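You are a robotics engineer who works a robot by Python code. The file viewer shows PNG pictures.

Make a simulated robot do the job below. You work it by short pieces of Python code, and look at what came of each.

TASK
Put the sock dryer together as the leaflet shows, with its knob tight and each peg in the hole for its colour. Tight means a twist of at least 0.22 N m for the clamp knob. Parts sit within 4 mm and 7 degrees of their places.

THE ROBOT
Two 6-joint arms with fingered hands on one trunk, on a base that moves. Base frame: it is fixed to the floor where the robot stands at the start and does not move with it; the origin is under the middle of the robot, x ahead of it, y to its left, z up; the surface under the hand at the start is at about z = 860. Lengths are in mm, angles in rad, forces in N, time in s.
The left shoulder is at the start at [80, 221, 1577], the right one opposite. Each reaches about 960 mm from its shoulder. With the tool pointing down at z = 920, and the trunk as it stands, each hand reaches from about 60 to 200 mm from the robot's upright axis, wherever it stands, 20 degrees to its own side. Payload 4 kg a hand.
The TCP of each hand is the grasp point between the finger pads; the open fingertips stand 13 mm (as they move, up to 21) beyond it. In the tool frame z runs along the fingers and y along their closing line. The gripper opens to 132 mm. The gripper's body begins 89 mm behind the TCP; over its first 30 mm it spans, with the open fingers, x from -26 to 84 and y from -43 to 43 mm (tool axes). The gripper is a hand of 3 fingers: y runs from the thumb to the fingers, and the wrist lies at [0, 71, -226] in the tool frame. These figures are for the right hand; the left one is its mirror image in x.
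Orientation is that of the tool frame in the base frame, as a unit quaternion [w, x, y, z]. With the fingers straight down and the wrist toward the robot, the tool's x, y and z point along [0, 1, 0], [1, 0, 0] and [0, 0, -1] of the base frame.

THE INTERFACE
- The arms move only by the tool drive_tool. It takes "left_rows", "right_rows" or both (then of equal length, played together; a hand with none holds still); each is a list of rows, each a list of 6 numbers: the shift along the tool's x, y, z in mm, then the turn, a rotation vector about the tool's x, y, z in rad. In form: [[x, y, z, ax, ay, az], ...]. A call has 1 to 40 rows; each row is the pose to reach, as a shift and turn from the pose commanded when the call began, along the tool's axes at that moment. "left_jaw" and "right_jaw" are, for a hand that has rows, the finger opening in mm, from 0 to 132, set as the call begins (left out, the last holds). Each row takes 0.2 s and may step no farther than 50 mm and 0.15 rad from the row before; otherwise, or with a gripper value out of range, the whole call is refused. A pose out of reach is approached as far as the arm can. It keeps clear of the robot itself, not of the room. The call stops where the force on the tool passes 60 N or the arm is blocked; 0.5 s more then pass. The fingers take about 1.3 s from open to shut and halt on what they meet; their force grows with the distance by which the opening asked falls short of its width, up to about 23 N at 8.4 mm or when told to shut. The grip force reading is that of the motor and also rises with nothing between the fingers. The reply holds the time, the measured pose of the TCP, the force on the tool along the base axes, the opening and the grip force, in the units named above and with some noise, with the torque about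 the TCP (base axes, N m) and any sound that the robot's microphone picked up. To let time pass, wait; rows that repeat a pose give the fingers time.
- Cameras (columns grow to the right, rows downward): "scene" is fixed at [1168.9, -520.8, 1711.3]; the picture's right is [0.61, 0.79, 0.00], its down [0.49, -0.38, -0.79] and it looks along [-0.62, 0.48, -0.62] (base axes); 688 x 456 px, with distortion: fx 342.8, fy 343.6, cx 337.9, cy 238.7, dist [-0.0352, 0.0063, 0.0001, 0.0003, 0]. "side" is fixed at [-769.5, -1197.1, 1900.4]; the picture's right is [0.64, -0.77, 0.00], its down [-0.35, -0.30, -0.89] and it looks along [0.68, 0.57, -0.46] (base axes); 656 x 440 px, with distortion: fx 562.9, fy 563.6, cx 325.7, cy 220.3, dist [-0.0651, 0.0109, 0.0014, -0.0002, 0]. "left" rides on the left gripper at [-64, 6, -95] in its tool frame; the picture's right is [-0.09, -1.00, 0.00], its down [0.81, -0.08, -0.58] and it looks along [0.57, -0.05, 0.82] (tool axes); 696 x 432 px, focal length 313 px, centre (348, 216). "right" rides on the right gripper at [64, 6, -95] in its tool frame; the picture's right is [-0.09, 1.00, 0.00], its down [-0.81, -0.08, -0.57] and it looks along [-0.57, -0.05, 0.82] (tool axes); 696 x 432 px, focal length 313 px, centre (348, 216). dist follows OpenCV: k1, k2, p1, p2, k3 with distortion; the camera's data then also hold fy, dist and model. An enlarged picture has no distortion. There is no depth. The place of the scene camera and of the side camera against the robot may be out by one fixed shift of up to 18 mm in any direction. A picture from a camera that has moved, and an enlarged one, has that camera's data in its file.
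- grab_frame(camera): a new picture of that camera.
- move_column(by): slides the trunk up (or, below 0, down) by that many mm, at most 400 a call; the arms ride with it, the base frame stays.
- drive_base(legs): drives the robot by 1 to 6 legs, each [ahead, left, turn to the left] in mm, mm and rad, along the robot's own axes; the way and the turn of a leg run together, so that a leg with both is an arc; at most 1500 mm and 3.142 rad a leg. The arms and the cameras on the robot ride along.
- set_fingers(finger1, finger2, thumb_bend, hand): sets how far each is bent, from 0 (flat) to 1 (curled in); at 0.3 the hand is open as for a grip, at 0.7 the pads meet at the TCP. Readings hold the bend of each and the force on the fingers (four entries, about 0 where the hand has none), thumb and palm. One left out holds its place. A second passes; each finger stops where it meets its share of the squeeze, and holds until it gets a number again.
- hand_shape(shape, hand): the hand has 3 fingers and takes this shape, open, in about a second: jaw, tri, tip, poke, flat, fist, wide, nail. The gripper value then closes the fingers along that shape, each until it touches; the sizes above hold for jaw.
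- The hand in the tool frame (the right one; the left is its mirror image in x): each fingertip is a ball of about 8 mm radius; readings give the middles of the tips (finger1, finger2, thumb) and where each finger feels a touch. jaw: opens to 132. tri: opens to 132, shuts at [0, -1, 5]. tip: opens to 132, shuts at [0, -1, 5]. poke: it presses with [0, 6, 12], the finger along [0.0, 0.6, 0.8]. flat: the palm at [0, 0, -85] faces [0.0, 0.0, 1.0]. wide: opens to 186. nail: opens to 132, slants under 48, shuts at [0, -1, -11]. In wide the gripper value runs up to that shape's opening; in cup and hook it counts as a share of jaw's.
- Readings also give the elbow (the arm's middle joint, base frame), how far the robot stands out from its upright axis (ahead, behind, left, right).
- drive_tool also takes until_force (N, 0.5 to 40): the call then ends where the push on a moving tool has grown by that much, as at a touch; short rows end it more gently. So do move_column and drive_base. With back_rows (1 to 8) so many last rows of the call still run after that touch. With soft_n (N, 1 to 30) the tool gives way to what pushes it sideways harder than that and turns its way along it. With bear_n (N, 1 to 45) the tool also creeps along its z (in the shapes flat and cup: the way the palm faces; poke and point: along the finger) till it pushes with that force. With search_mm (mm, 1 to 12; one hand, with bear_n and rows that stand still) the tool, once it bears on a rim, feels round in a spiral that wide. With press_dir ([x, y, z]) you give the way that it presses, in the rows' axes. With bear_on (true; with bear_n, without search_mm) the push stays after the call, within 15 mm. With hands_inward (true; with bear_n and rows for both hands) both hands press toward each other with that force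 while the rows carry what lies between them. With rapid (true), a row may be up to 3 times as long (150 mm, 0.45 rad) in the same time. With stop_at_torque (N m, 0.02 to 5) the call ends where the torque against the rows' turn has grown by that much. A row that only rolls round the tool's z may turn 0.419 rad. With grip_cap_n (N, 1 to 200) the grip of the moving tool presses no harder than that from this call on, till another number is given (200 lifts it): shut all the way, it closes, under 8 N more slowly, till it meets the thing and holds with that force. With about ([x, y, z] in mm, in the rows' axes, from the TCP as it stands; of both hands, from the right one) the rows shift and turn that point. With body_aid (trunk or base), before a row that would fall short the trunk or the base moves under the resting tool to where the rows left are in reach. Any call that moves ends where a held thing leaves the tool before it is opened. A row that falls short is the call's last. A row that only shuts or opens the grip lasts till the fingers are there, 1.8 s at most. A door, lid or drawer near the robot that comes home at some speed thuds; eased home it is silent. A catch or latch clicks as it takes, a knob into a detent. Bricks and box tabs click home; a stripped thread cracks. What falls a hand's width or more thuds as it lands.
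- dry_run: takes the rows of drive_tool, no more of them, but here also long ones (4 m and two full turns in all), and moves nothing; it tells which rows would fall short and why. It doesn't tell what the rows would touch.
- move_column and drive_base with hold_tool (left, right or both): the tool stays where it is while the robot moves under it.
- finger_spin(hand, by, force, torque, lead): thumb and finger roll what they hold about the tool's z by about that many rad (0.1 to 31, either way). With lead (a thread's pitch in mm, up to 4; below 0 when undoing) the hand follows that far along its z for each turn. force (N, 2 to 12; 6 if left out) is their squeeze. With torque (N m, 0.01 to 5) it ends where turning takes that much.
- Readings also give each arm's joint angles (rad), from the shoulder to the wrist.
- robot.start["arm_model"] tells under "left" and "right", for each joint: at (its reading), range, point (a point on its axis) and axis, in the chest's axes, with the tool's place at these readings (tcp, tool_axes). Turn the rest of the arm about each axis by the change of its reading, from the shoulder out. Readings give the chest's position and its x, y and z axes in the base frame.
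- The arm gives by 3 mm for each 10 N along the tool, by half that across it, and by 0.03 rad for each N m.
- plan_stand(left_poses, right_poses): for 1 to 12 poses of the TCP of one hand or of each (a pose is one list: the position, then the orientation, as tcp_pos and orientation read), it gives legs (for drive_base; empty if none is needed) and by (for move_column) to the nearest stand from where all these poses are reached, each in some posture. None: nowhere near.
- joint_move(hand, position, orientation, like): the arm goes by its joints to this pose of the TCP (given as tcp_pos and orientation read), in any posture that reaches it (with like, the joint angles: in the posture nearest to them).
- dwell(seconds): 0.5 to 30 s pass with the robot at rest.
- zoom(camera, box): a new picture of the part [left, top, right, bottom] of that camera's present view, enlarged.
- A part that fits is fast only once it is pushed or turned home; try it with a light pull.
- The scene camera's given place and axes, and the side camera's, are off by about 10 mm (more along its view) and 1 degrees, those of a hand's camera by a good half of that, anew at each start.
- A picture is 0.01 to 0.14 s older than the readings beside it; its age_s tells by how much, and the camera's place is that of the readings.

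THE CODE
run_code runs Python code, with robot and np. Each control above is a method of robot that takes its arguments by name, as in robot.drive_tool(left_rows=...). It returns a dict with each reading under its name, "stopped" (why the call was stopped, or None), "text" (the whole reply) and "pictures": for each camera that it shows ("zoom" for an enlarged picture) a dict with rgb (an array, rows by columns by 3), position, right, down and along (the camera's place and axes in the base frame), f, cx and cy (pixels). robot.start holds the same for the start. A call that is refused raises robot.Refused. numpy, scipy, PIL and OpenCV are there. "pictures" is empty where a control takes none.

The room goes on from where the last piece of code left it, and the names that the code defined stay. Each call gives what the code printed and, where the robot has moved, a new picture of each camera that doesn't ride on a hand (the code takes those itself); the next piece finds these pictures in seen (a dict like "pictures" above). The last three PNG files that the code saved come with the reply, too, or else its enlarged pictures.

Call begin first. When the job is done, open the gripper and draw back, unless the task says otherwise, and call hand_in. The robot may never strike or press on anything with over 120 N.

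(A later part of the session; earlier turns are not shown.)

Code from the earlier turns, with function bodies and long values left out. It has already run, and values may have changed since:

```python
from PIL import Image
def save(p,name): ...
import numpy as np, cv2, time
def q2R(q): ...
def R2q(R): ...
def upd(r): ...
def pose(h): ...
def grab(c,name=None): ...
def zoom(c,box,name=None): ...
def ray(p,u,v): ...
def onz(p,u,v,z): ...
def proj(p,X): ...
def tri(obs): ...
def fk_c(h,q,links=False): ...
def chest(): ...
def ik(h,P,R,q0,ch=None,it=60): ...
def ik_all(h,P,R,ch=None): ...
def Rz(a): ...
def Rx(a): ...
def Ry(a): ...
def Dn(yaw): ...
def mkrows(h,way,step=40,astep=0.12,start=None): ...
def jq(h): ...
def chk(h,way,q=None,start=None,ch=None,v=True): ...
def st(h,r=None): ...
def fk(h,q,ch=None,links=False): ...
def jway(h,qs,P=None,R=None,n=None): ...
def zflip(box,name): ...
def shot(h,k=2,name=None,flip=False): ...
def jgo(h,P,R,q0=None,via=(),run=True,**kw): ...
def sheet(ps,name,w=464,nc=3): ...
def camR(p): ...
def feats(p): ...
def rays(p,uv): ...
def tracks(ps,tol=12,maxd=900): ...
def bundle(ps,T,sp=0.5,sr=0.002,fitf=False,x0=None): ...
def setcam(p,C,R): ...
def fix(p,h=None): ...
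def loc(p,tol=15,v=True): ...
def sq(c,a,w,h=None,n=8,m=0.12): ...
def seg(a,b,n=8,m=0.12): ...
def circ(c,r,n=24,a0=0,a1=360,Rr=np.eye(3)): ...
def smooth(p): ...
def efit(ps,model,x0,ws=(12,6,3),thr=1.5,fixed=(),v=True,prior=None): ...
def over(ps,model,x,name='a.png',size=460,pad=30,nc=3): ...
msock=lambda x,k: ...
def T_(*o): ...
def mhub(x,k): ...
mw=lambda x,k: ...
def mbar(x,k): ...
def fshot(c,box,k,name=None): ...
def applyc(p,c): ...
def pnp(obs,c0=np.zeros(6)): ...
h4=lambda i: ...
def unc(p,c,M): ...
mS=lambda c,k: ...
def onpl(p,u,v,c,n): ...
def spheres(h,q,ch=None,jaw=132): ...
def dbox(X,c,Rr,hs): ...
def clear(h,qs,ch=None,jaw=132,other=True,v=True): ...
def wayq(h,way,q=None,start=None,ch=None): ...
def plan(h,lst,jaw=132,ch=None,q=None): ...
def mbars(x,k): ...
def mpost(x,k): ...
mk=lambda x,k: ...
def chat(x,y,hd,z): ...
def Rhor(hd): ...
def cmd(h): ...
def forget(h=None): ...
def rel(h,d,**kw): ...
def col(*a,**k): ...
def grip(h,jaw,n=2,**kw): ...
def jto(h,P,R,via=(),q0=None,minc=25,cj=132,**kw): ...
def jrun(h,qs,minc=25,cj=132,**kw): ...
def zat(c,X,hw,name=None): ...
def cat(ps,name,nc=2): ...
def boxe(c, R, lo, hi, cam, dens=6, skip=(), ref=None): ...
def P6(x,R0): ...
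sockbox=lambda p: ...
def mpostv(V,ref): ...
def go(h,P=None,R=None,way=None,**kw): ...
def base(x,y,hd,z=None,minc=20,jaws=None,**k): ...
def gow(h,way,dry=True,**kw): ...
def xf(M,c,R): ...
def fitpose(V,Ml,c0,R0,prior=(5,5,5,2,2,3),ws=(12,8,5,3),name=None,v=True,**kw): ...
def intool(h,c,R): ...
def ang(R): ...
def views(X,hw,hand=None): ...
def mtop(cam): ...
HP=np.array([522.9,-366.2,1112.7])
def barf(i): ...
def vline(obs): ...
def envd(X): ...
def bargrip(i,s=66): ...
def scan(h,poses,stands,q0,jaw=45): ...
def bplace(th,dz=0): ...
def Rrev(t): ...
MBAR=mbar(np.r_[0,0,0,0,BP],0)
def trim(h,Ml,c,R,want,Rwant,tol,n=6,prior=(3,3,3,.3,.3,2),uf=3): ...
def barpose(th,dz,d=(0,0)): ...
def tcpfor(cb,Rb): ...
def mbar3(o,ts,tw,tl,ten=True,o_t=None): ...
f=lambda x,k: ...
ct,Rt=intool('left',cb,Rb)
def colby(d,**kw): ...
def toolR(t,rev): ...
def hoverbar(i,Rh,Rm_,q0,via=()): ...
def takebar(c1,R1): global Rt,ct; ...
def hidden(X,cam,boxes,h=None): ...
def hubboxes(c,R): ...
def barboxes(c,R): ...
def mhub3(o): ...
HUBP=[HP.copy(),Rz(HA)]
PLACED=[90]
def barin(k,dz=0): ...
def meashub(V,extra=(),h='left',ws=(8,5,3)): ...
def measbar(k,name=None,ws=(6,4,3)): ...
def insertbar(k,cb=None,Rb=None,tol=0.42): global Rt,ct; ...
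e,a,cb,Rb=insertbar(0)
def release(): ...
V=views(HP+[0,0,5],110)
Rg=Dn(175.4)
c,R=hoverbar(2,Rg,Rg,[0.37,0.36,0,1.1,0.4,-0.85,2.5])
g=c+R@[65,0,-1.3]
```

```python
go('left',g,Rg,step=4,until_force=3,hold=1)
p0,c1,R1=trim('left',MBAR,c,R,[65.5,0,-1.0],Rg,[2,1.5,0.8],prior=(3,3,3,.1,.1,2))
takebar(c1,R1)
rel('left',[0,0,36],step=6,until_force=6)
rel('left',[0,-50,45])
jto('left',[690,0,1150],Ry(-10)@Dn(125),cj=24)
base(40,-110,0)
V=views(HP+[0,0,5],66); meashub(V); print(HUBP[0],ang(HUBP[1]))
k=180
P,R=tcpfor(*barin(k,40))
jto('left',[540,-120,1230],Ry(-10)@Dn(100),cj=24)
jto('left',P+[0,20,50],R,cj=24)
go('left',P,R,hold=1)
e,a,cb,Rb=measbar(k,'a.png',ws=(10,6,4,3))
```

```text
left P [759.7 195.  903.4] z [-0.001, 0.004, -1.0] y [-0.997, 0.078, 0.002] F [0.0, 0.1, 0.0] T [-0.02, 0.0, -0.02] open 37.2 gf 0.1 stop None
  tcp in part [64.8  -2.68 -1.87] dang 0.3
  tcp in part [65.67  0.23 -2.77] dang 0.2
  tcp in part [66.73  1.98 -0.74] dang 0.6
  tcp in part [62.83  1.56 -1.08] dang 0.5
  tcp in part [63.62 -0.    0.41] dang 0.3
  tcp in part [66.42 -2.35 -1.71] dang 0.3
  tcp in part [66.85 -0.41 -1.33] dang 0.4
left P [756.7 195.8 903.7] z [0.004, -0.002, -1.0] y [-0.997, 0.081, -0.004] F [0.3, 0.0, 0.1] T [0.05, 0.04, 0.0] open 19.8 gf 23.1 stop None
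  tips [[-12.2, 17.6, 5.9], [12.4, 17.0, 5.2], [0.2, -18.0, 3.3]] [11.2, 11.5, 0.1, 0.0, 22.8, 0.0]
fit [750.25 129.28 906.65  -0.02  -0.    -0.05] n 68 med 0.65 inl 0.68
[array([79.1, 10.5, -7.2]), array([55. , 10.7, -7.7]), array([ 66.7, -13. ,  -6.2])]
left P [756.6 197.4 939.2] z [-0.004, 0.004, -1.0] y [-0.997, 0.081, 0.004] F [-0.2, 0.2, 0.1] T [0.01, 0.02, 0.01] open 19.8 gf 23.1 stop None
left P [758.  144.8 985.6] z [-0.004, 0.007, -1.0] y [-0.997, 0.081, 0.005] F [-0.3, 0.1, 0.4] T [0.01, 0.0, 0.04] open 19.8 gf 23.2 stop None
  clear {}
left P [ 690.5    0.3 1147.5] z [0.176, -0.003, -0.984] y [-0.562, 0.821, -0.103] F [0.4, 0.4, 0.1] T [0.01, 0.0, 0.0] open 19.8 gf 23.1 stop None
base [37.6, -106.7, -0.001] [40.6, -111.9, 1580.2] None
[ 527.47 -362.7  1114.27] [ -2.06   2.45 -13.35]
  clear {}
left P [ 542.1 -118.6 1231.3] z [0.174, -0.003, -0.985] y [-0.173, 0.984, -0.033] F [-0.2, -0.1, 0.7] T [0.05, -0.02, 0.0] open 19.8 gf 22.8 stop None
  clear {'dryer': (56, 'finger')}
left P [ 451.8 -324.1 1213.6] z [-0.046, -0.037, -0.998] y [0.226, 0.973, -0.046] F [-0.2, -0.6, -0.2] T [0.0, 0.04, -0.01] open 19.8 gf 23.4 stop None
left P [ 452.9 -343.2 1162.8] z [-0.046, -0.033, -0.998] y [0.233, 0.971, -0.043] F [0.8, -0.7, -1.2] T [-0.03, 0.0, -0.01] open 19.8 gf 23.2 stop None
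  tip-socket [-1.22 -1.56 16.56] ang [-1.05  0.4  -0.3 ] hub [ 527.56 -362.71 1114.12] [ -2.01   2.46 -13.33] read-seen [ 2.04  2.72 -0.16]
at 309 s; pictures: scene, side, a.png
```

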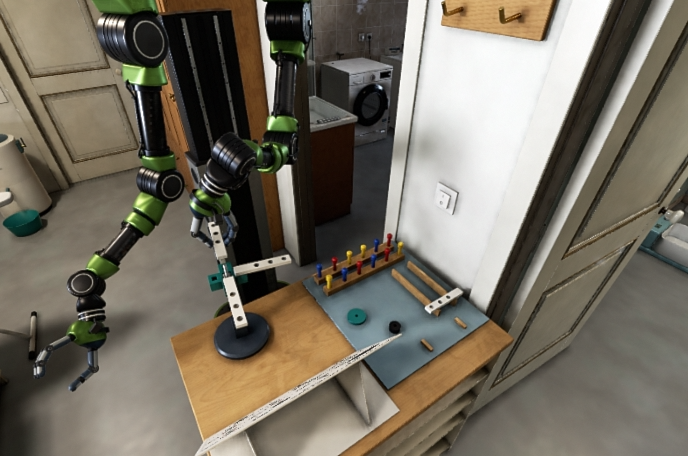

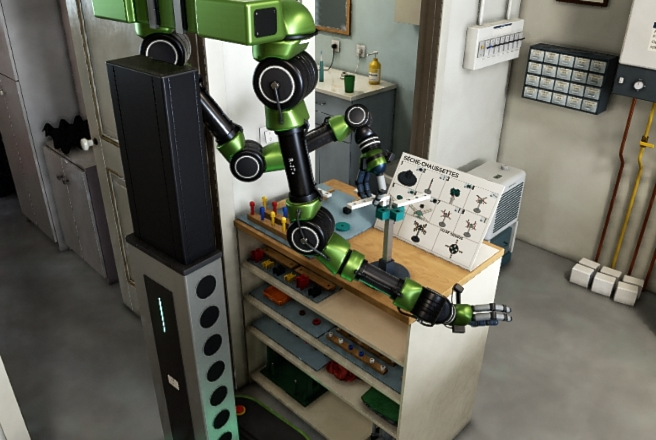

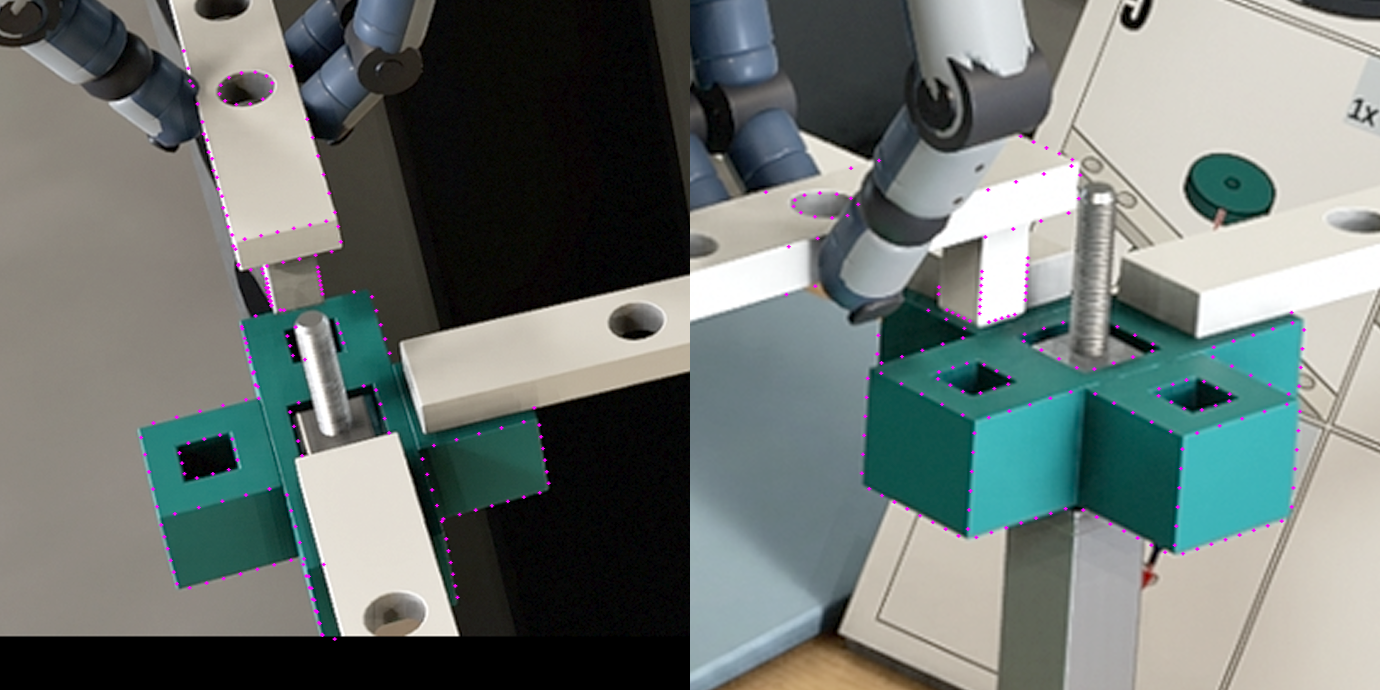

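```python
e,a,cb,Rb=insertbar(180,cb,Rb)
```

```text
left P [ 452.5 -341.  1150.3] z [-0.038, -0.018, -0.999] y [0.234, 0.972, -0.026] F [0.7, -0.2, 0.4] T [0.02, -0.03, -0.01] open 19.8 gf 23.3 stop None
  tip-socket [-0.18  1.13  5.13] ang [-0.19 -0.13 -0.21] hub [ 527.62 -362.68 1114.16] [ -1.92   2.42 -13.4 ] read-seen [-1.26 -0.09 -0.97]
  tip-socket [-0.67  0.95  4.11] ang [-0.12 -0.13 -0.23] hub [ 527.62 -362.68 1114.17] [ -1.92   2.39 -13.41] read-seen [-0.58 -0.42 -0.13]
  tip-socket [ 0.18 -0.08  4.38] ang [-0.13 -0.27 -0.25] hub [ 527.6  -362.68 1114.17] [ -1.91   2.48 -13.4 ] read-seen [-1.01 -0.68 -0.45]
colby -10.377007101528761 dTCP [ 0.6 -0.7 -6.1] F [-0.3, -1.0, -0.1] [-0.02, 0.0, 0.01] the force on the tool changed by as much as was asked; the commanded pose is now the measured one
  tip-socket [-0.55 -0.42 -1.45] ang [-0.96  0.72 -0.76] hub [ 528.3  -363.4  1113.54] [ -0.92   1.07 -13.11] read-seen [-0.31 -0.16  0.6 ]
Traceback (most recent call last):
  File "code82", line 2, in <module>
    e,a,cb,Rb=insertbar(180,cb,Rb)
              ~~~~~~~~~^^^^^^^^^^^
  File "code79", line 15, in insertbar
    if r['stopped'] or e[2]>-4: raise Exception('not in')
                                ^^^^^^^^^^^^^^^^^^^^^^^^^
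Exception: not in
at 312 s; pictures: scene, side, a.png
```

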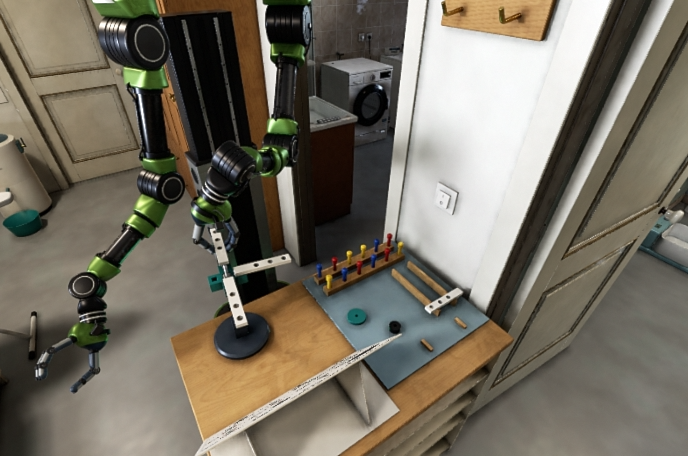

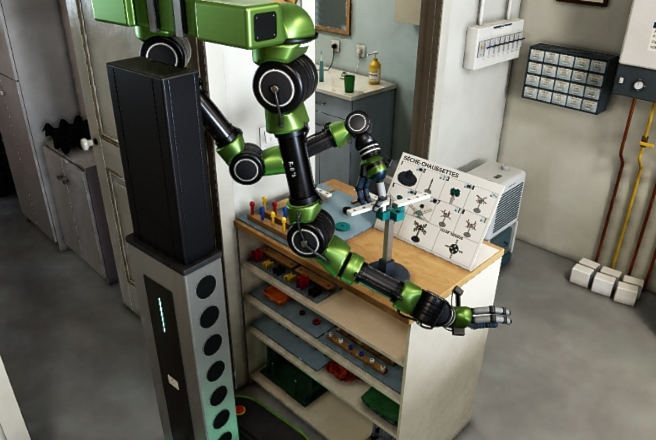

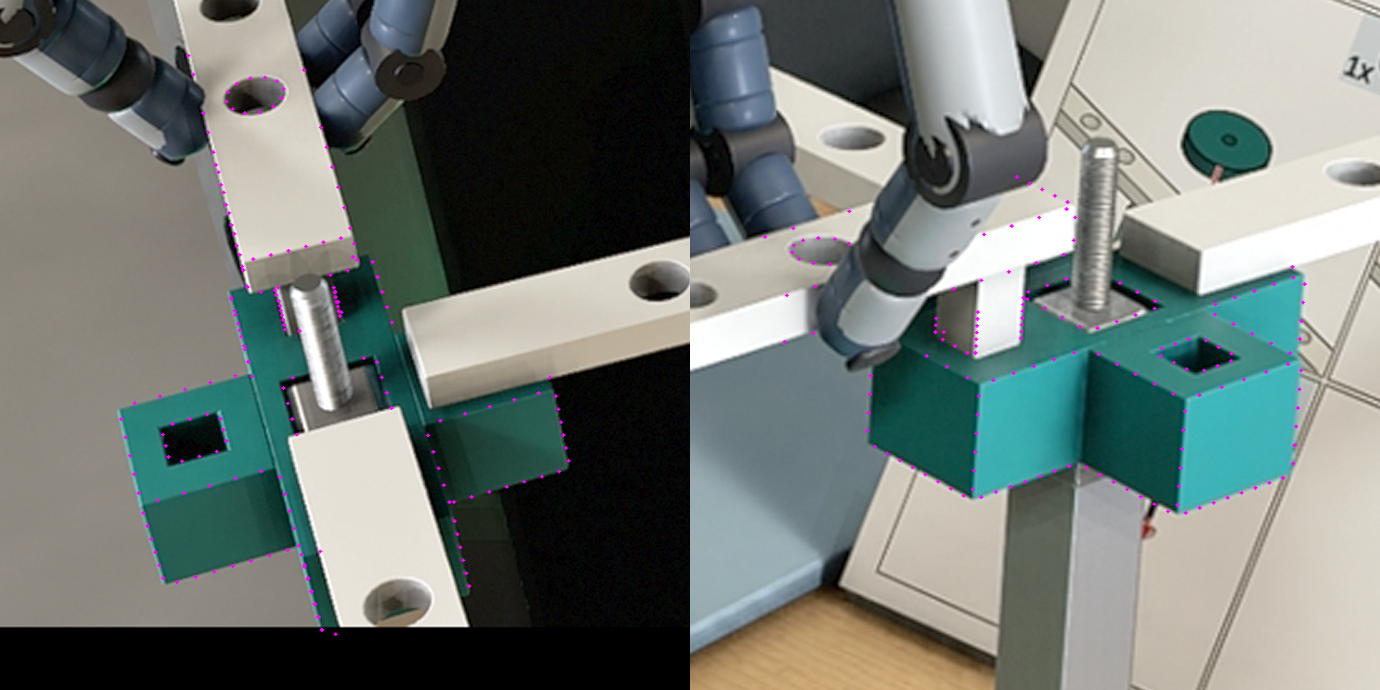

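```python
X=HUBP[0]+HUBP[1]@Rz(180)@[31.1,0,0]
V=views(X,25,'left')
def crop(p,X,hw,size=460,g=0.7):
    c=proj(p,np.array(X,float)); s=size/(2*hw*p['f']/((np.array(X)-p['position'])@p['along']))
    A=np.array([[s,0,size/2-s*(c[0]-0.5)-0.5],[0,s,size/2-s*(c[1]-0.5)-0.5]])
    im=cv2.warpAffine(p['rgb'],A,(size,size),flags=cv2.INTER_CUBIC); return (255*(im/255.)**g).astype(np.uint8)
def crops(V,X,hw,name='a.png',size=460): Image.fromarray(np.hstack([crop(p,X,hw,size) for p in V])).save(name)
crops(V[:2],X,22,size=690)
r=upd(robot.dwell(seconds=1)); print(r['left_mean force'])
```

```text
[0.08, -0.02, -0.67]
at 313 s; pictures: scene, side, a.png
```

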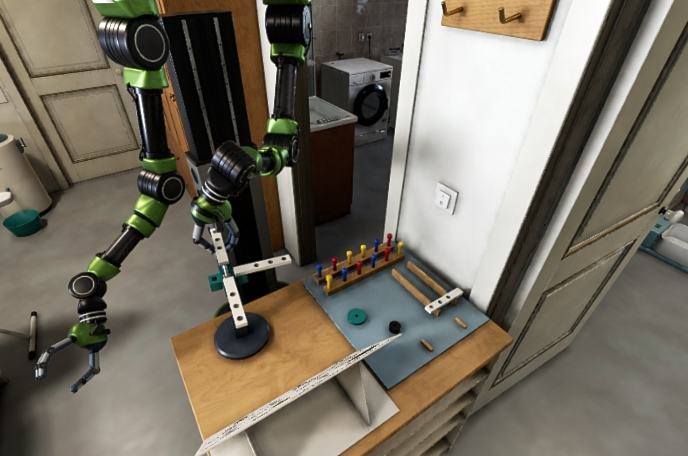

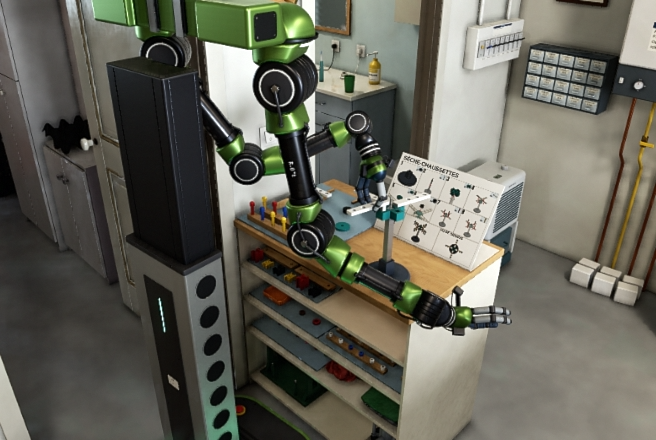

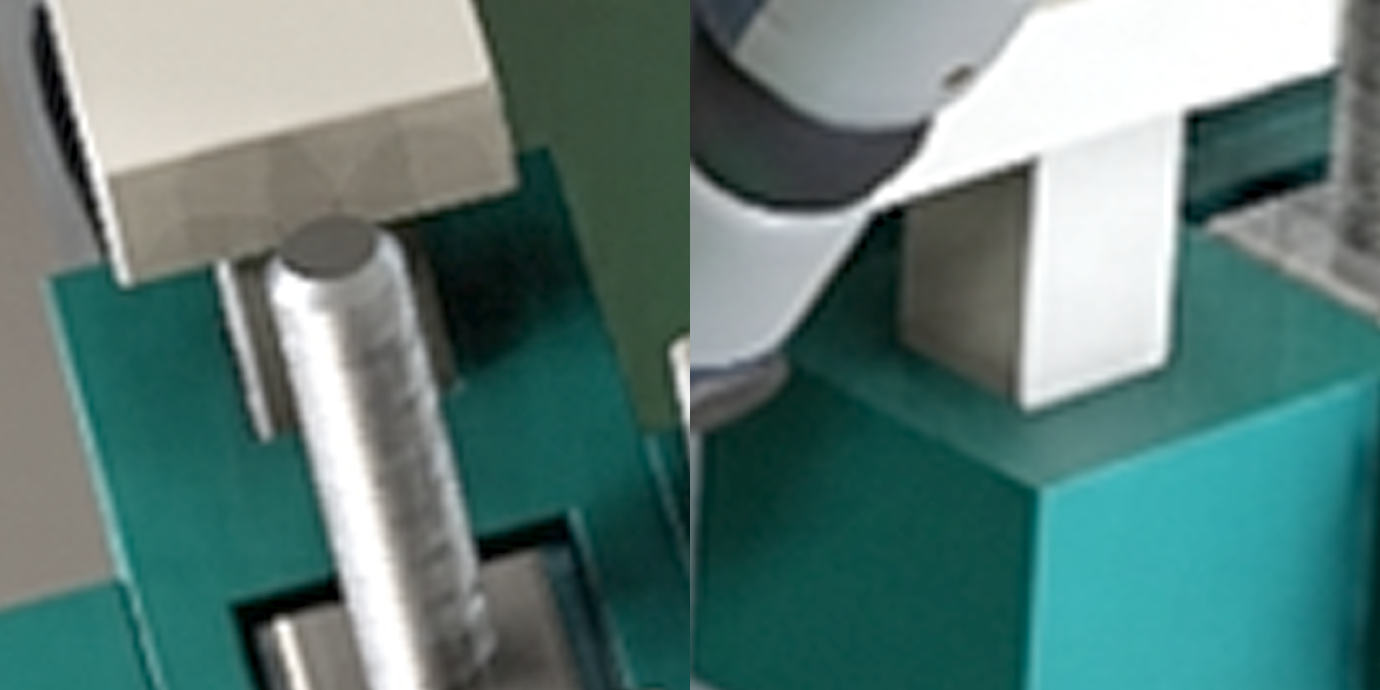

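```python
r=colby(-6,until_force=3)
e,a,cb,Rb=measbar(180,'a.png')
if not r['stopped'] and e[2]<-5:
    colby(-(e[2]+22)-0.5,until_force=3)
    e,a,cb,Rb=measbar(180,'a.png')
```

```text
colby -6 dTCP [ 0.2  0.6 -6.4] F [-0.5, 0.6, -0.4] [-0.02, -0.02, -0.01] None
  tip-socket [-0.36 -0.86 -7.16] ang [-0.69 -0.18 -0.74] hub [ 528.49 -363.03 1114.  ] [ -1.75   1.68 -13.33] read-seen [-0.94  0.49 -0.52]
colby -15.338069505879275 dTCP [  0.6  -0.3 -15.4] F [-0.7, -0.3, 1.7] [0.01, 0.02, -0.01] None
  tip-socket [ -0.71  -1.32 -22.22] ang [-1.02  0.16 -0.79] hub [ 528.69 -362.97 1113.76] [ -1.55   1.28 -13.41] read-seen [-0.22  0.46 -0.42]
at 316 s; pictures: scene, side, a.png
```

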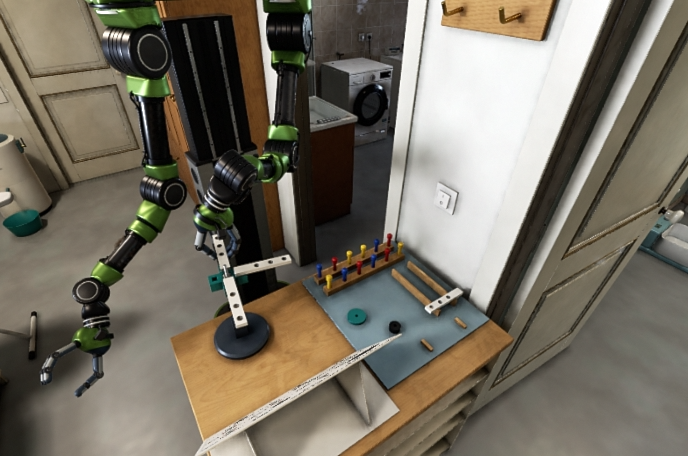

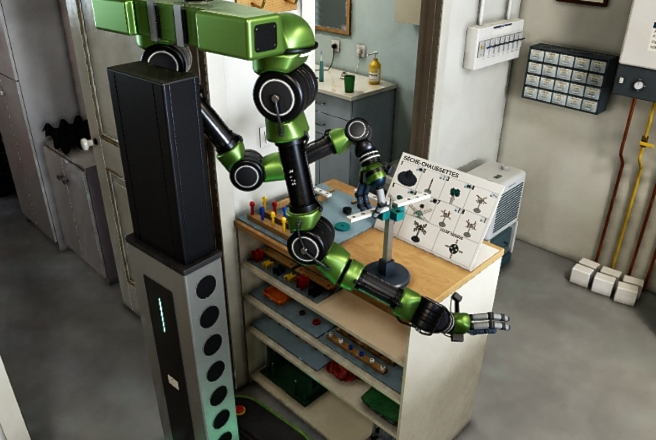

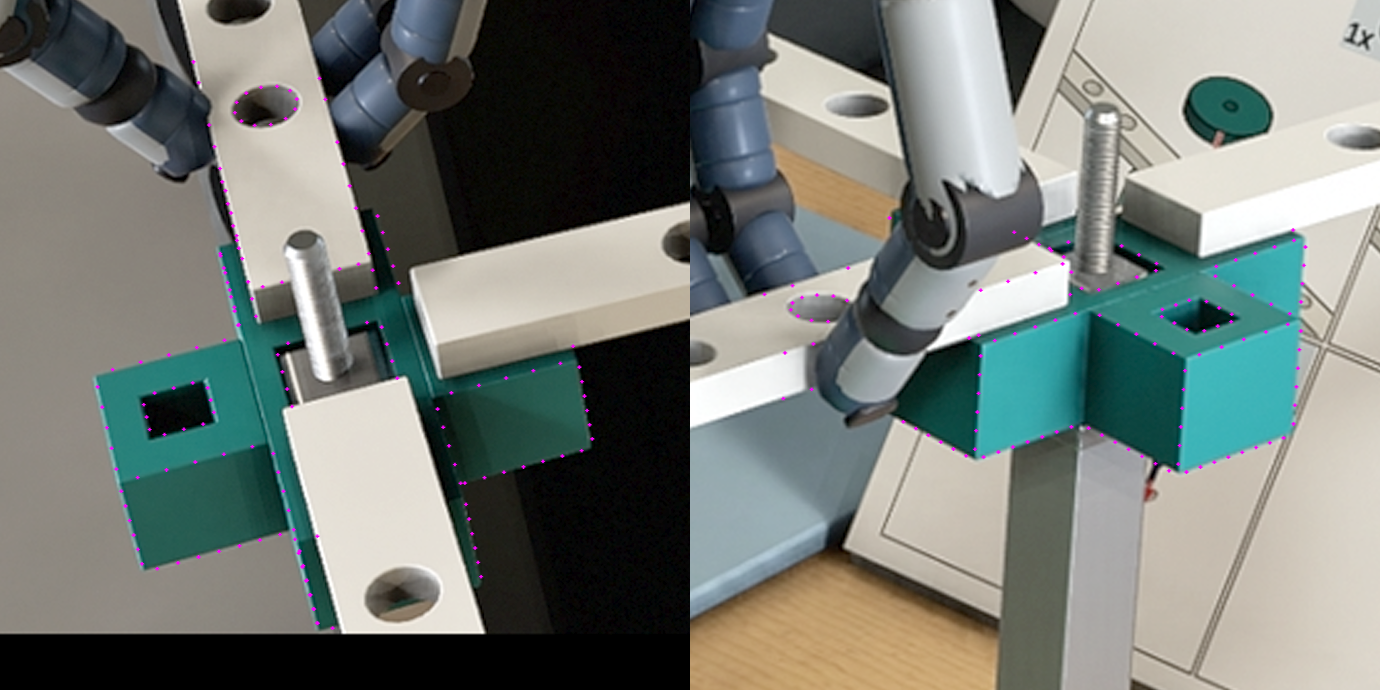

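```python
release(); PLACED.append(180)
jto('left',[660,0,1180],Ry(-10)@Dn(125),cj=44)
base(140,-200,0)
Rg=Rz(-4.6)@Rx(4)@Dn(180); print(Rg[:,2])
c,R=hoverbar(3,Rg,Rg,[0.32,0.55,0,0.8,0.4,-0.7,2.5])
g=c+R@[65,0,-1.3]; q,e_,mg=ik('left',g,Rg,jq('left')); print(q,e_,mg); clear('left',[q],jaw=38)
go('left',g,Rg,step=4,until_force=3,hold=1)
p0,c1,R1=trim('left',MBAR,c,R,[65.,0,-0.6],Rg,[2.5,1.8,1.0],prior=(3,3,3,.1,.1,2)); save(p0,'b.png')
```

```text
left P [ 454.4 -343.  1122.1] z [-0.038, -0.018, -0.999] y [0.234, 0.972, -0.026] F [-0.4, 0.7, 0.9] T [0.01, 0.01, 0.02] open 43.6 gf 0.1 stop None
  tips [[-12.4, 30.2, 5.1], [11.9, 29.6, 4.0], [0.4, -30.5, 3.3]] [0.0, 0.0, 0.0, 0.1, 0.0, 0.0]
col [39.6, -111.3, 1582.3] None
left P [ 454.5 -342.1 1226.6] z [-0.038, -0.018, -0.999] y [0.236, 0.971, -0.026] F [0.4, 0.0, -0.5] T [0.02, -0.03, 0.01] open 43.6 gf 0.1 stop None
  clear {'post': (59, 'finger'), 'dryer': (45, 'finger')}
left P [ 659.1   -1.4 1179.1] z [0.175, -0.004, -0.985] y [-0.564, 0.82, -0.103] F [0.5, 0.2, -0.7] T [0.0, 0.0, 0.01] open 43.6 gf 0.0 stop None
base [134.1, -195.5, -0.001] [139.5, -200.1, 1582.8] None
[ 0.01  0.07 -1.  ]
  clear {'wall': (42, 'cam')}
left P [814.7 164.1 983.6] z [0.004, 0.069, -0.998] y [-0.997, 0.082, 0.001] F [0.2, 0.1, 0.4] T [-0.05, 0.01, 0.01] open 38.1 gf 0.0 stop None
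left P [820.7 189.8 930.7] z [0.004, 0.072, -0.997] y [-0.997, 0.082, 0.002] F [-0.5, -0.2, -0.2] T [-0.02, 0.02, -0.01] open 38.1 gf 0.0 stop None
fit [811.41 123.33 906.1   -0.03   0.     0.01] n 68 med 0.31 inl 0.79
[811.41 123.33 906.1 ] [ 0.29  0.56  0.    0.74  0.31 -0.64  2.56]
[ 0.29  0.62  0.    0.56  0.37 -0.53  2.49] 2.353217807996637e-06 0.5145649946943984
  clear {'wall': (21, 'cam'), 'table': (25, 'finger'), 'switch': (55, 'wrist')}
left P [816.2 188.6 904.8] z [0.004, 0.072, -0.997] y [-0.997, 0.082, 0.002] F [-0.5, 0.2, 0.0] T [0.01, -0.01, 0.01] open 38.1 gf 0.0 stop None
  tcp in part [63.42  0.22 -1.65] dang 0.2
  tcp in part [63.74 -0.82 -0.02] dang 0.2
at 333 s; pictures: scene, side, b.png
```

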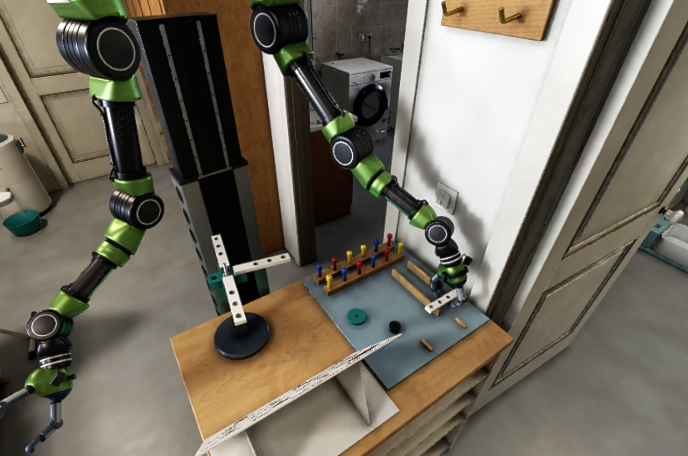

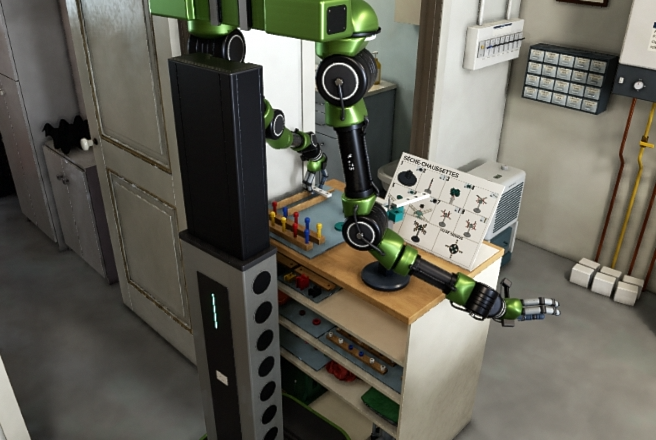

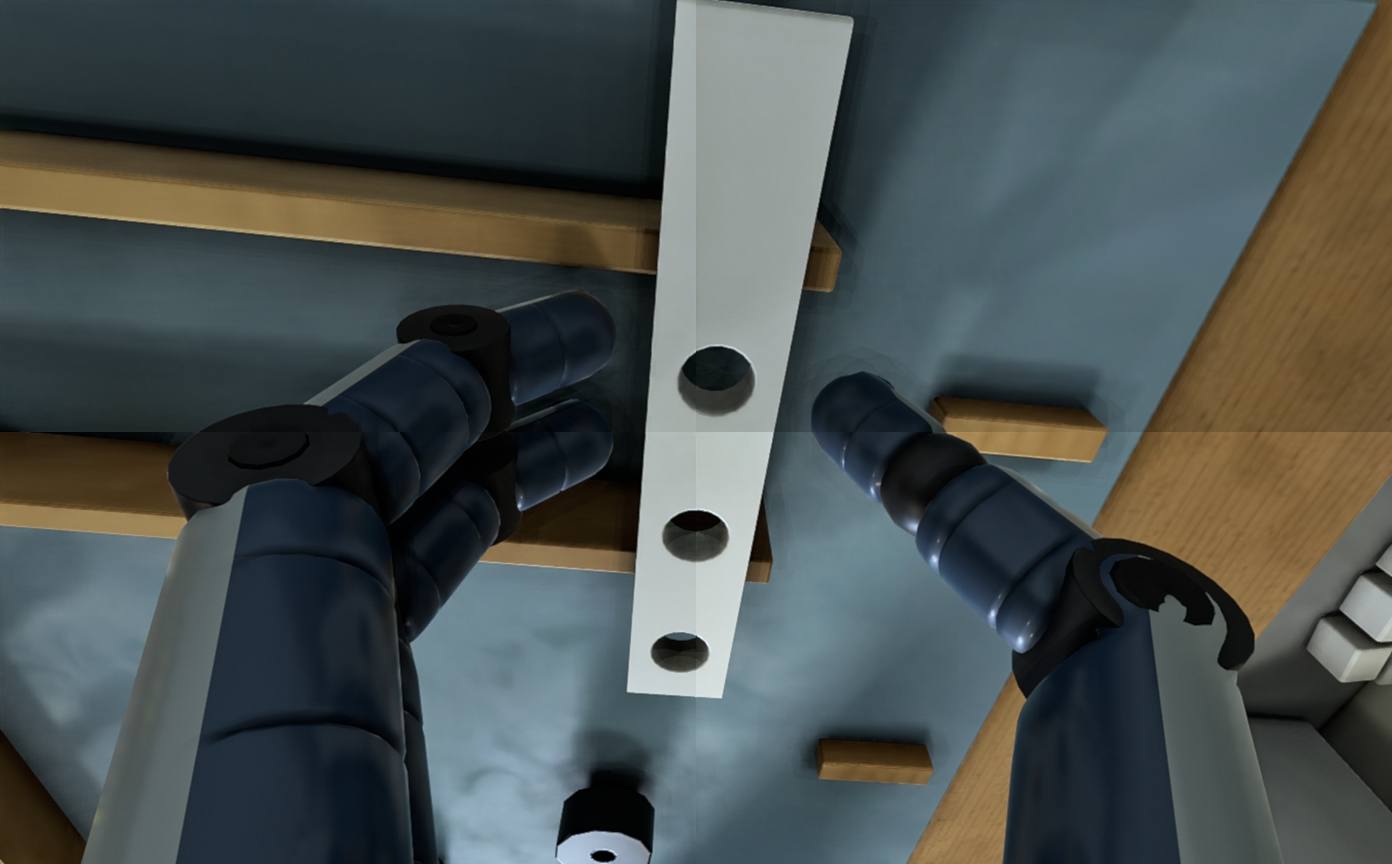

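```python
takebar(c1,R1)
rel('left',[0,0,36],step=6,until_force=6)
rel('left',[-10,-50,45])
jto('left',[690,-20,1150],Ry(-10)@Dn(125),cj=24)
base(60,-110,0)
print(jq('left'))
qA=np.array([-0.25,0.25,0,1.7,0.0,-1.75,0.0]); qB=np.array([-0.45,0.35,0,1.9,-0.55,-1.55,-2.2])
q=jq('left'); allq=[]
for q2 in (qA,qB):
    for t in np.linspace(0,1,5)[1:]:
        qq=q+(q2-q)*t; allq.append(qq); P,R=fk('left',qq); print(P,R[:,2])
    q=q2
clear('left',allq,jaw=24)
```

```text
left P [817.9 188.4 904.6] z [0.004, 0.072, -0.997] y [-0.997, 0.082, 0.002] F [0.6, -0.3, -0.4] T [-0.03, 0.05, -0.07] open 19.9 gf 23.2 stop None
  tips [[-11.8, 17.0, 5.0], [12.7, 17.6, 4.9], [0.2, -17.6, 2.9]] [12.3, 10.5, 0.0, 0.1, 22.7, 0.1]
fit [809.47 124.89 905.88  -0.01  -0.01  -1.99] n 66 med 0.84 inl 0.68
[array([75.4, 11.5, -5.4]), array([52.5, 11.4, -6.6]), array([ 64.7, -12. ,  -3.5])]
left P [818.3 187.6 939.6] z [0.004, 0.072, -0.997] y [-0.997, 0.082, 0.002] F [-0.8, 0.2, -0.2] T [-0.01, -0.02, 0.01] open 19.9 gf 22.9 stop None
left P [807.6 140.8 985. ] z [0.006, 0.073, -0.997] y [-0.997, 0.082, 0.0] F [-0.7, 0.2, 0.2] T [-0.01, 0.0, -0.01] open 19.9 gf 23.7 stop None
  clear {}
left P [ 689.   -20.7 1152.1] z [0.174, -0.003, -0.985] y [-0.567, 0.817, -0.103] F [-0.5, -0.2, -0.3] T [0.02, -0.02, 0.04] open 20.3 gf 22.6 stop None
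base [64.4, -117.2, -0.001] [69.1, -119.4, 1582.8] None
[ 0.05  0.12  0.    2.02  0.58 -1.54  2.25]
[ 655.53   79.19 1139.7 ] [ 0.41  0.25 -0.88]
[ 696.55   62.79 1141.22] [ 0.64  0.27 -0.72]
[ 721.44   16.8  1137.78] [ 0.79  0.08 -0.61]
[ 718.75  -42.62 1120.17] [ 0.76 -0.19 -0.62]
[ 719.09  -90.6  1157.87] [ 0.68 -0.44 -0.59]
[ 701.51 -118.68 1180.94] [ 0.51 -0.54 -0.67]
[ 681.08 -118.46 1196.39] [ 0.34 -0.44 -0.83]
[ 668.35  -91.86 1218.5 ] [ 0.26 -0.16 -0.95]
  clear {}
at 343 s; pictures: scene, side, 694_zoom.png, 695_zoom.png, 696_zoom.png
```

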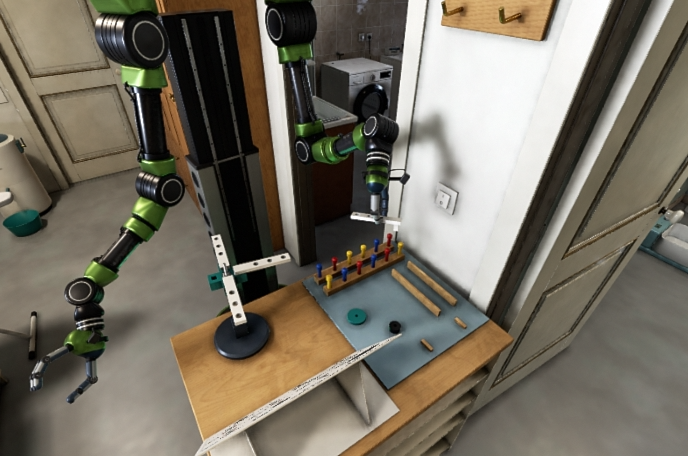

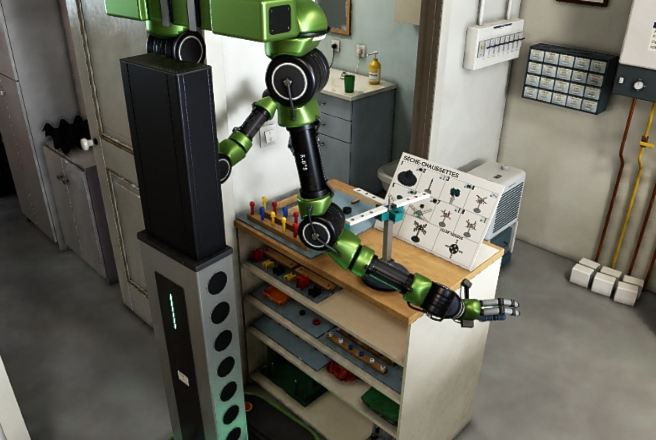

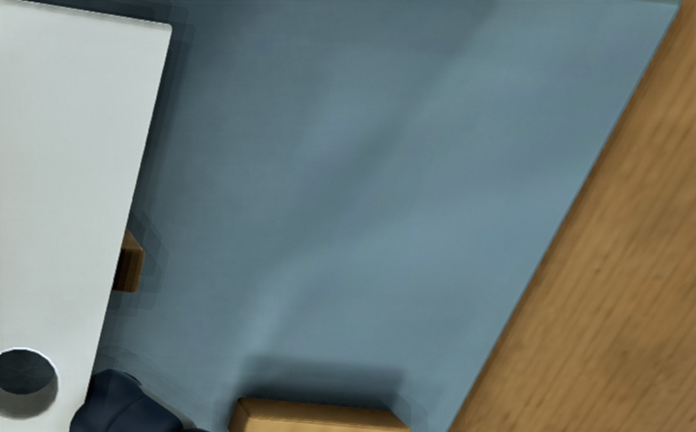

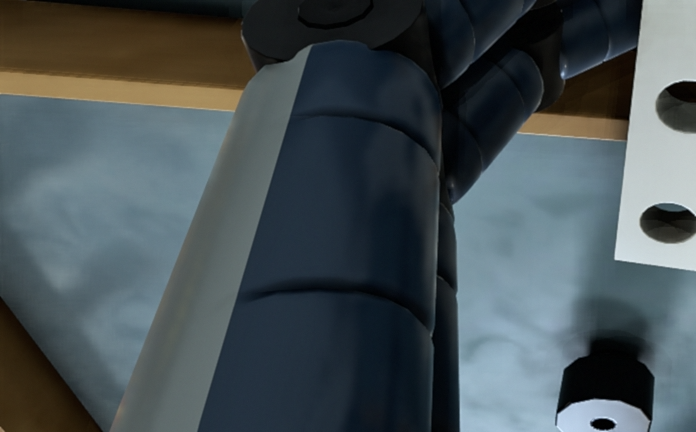

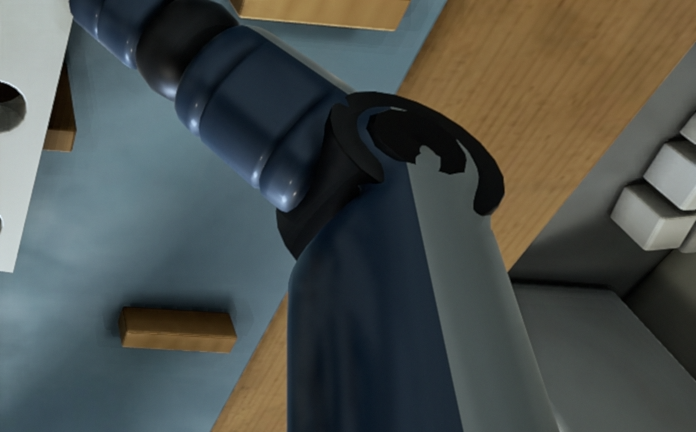

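```python
jrun('left',[qA,qB],cj=24)
p1=fix(shot('left',2)); P,Rm=pose('left')
c1,R1=fitpose([p1],MBAR,P+Rm@ct,Rm@Rt,prior=(2,2,2,1,1,2),name='b.png'); ct2,Rt2=intool('left',c1,R1); print(ct,ct2,ang(Rt.T@Rt2)); ct,Rt=ct2,Rt2
V=views(HP+[0,0,5],66); meashub(V,ws=(12,8,5,3)); meashub(V); print(HUBP[0],ang(HUBP[1]))
k=270
P,R=tcpfor(*barin(k,40))
jto('left',P+[0,0,60],R,cj=24)
go('left',P,R,hold=1)
e,a,cb,Rb=measbar(k,'a.png',ws=(10,6,4,3))
```

```text
clear {}
left P [ 720.7   -2.1 1135.2] z [0.803, -0.002, -0.596] y [0.581, 0.221, 0.783] F [0.2, 0.6, -1.8] T [0.01, 0.0, 0.01] open 19.6 gf 23.6 stop None
left P [ 683.5 -117.1 1194.6] z [0.346, -0.464, -0.816] y [-0.524, -0.816, 0.242] F [-1.1, -1.1, -0.2] T [-0.03, -0.02, -0.01] open 19.7 gf 22.9 stop None
left P [ 669.5  -91.6 1218.4] z [0.262, -0.163, -0.951] y [-0.817, -0.562, -0.129] F [0.2, -1.0, -1.2] T [0.0, 0.01, -0.03] open 19.7 gf 23.3 stop None
fit [ 698.04 -142.1  1243.51   -0.5    -0.63    0.58] n 66 med 0.61 inl 0.73
[63.73  3.2  -5.88] [62.65  1.83 -8.15] [-0.48  0.67  0.55]
[ 523.66 -362.38 1113.61] [ -0.96  -0.01 -13.43]
  clear {'post': (51, 'finger'), 'dryer': (54, 'finger')}
left P [ 505.2 -442.7 1221.2] z [0.007, 0.077, -0.997] y [-0.978, 0.211, 0.01] F [-0.1, 0.2, -1.2] T [0.02, 0.03, 0.0] open 19.7 gf 23.2 stop None
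left P [ 506.  -441.9 1162.1] z [0.008, 0.073, -0.997] y [-0.977, 0.212, 0.008] F [0.0, 0.3, -0.6] T [0.04, 0.01, 0.02] open 19.7 gf 22.6 stop None
  tip-socket [-0.1  -0.59 17.36] ang [ 0.77 -0.56  0.3 ] hub [ 523.65 -362.47 1113.48] [ -1.02   0.35 -13.45] read-seen [1.48 0.96 0.34]
at 357 s; pictures: scene, side, b.png, a.png
```

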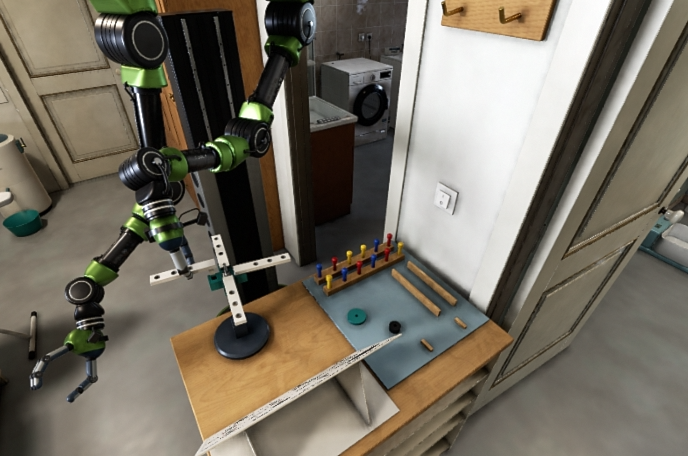

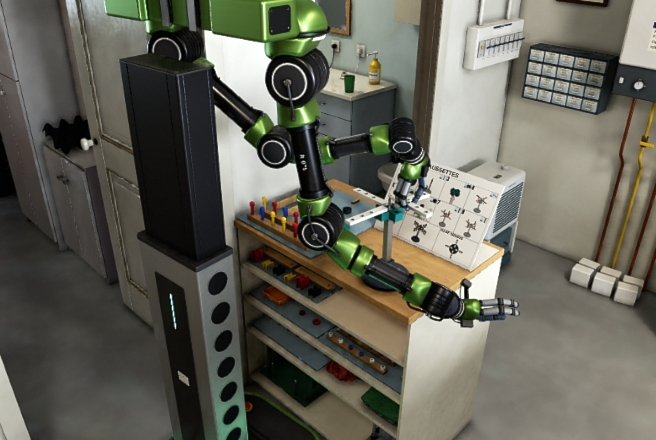

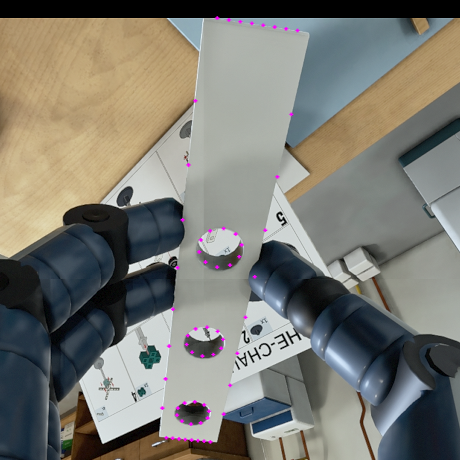

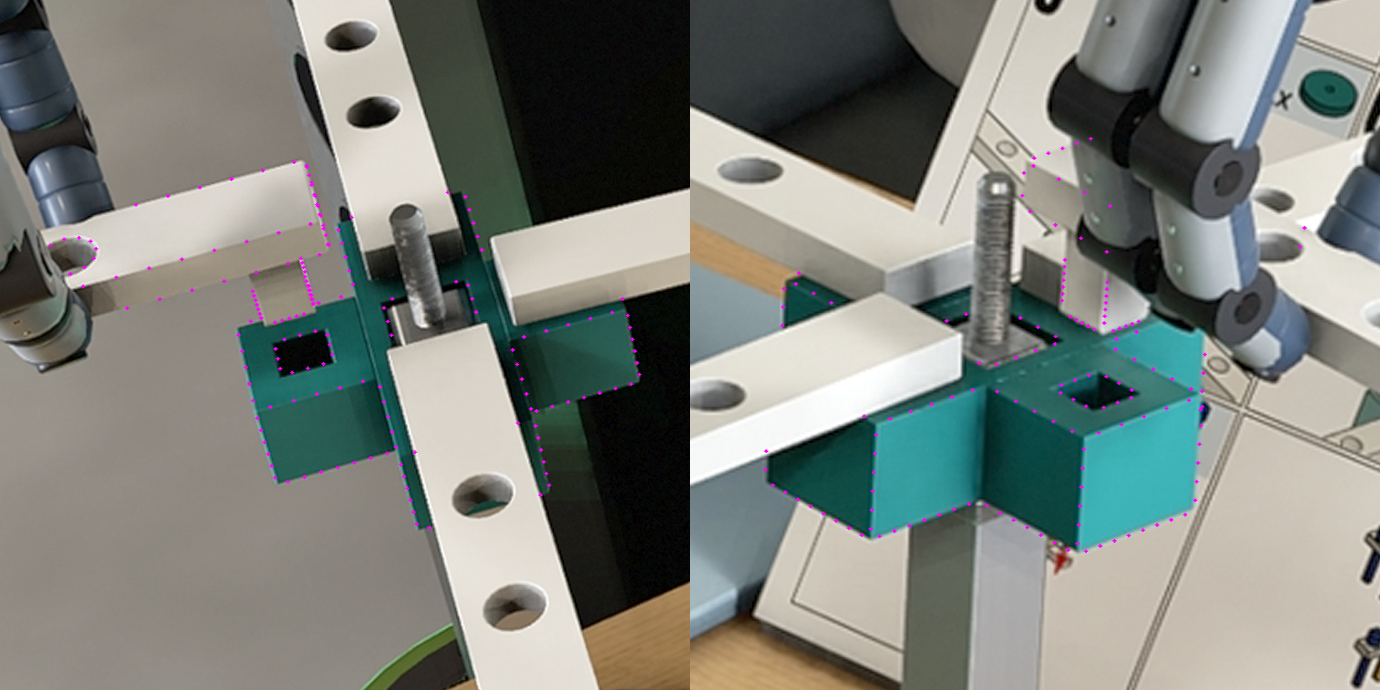

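```python
e,a,cb,Rb=insertbar(270,cb,Rb)
```

```text
left P [ 505.1 -440.4 1151.7] z [-0.005, 0.06, -0.998] y [-0.976, 0.217, 0.018] F [0.7, -0.1, -0.3] T [0.05, -0.03, -0.02] open 19.7 gf 22.7 stop None
  tip-socket [-0.48  0.77  6.21] ang [ 0.21  0.06 -0.04] hub [ 523.68 -362.42 1113.57] [ -1.2    0.11 -13.47] read-seen [-0.69 -0.36 -0.17]
  tip-socket [ 0.46 -0.5   4.51] ang [ 0.12  0.29 -0.32] hub [ 523.68 -362.44 1113.57] [ -1.14   0.11 -13.46] read-seen [ 0.13 -1.08 -1.18]
  tip-socket [-0.22  0.57  4.84] ang [ 0.14  0.26 -0.22] hub [ 523.71 -362.42 1113.59] [ -1.2    0.04 -13.49] read-seen [-1.9   1.23 -0.66]
  tip-socket [-0.11  0.66  4.68] ang [ 0.11 -0.27 -0.4 ] hub [ 523.71 -362.42 1113.6 ] [ -1.2    0.02 -13.5 ] read-seen [-1.91  1.14 -0.6 ]
  tip-socket [-0.35 -0.66  4.06] ang [ 0.02 -0.28 -0.36] hub [ 523.67 -362.46 1113.6 ] [ -1.13  -0.01 -13.53] read-seen [-0.3  -0.7  -1.35]
  tip-socket [-0.17 -0.51  4.53] ang [ 0.06 -0.37 -0.4 ] hub [ 523.7  -362.45 1113.58] [ -1.18   0.07 -13.49] read-seen [-1.24  0.16 -0.47]
  tip-socket [-0.   -0.24  4.66] ang [ 0.06 -0.39 -0.37] hub [ 523.69 -362.44 1113.58] [ -1.18   0.08 -13.48] read-seen [-1.42  0.23 -0.41]
colby -10.663569500593212 dTCP [  2.2  -0.4 -10.5] F [-0.2, -0.9, -0.1] [-0.04, 0.01, 0.0] None
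  tip-socket [ 0.13 -0.26 -5.54] ang [ 0.07  0.07 -0.36] hub [ 523.96 -362.45 1113.69] [ -1.1   -0.21 -13.52] read-seen [ 0.35 -0.22 -0.87]
colby -16.959579712304276 dTCP [ -2.2   0.4 -17.5] F [0.0, 0.3, 0.6] [-0.03, 0.01, 0.01] None
  tip-socket [  0.11  -0.65 -22.36] ang [ 0.44 -0.34 -0.49] hub [ 523.76 -361.96 1113.61] [ -1.26   0.02 -13.48] read-seen [-1.7   0.05 -1.65]
at 365 s; pictures: scene, side, a.png
```

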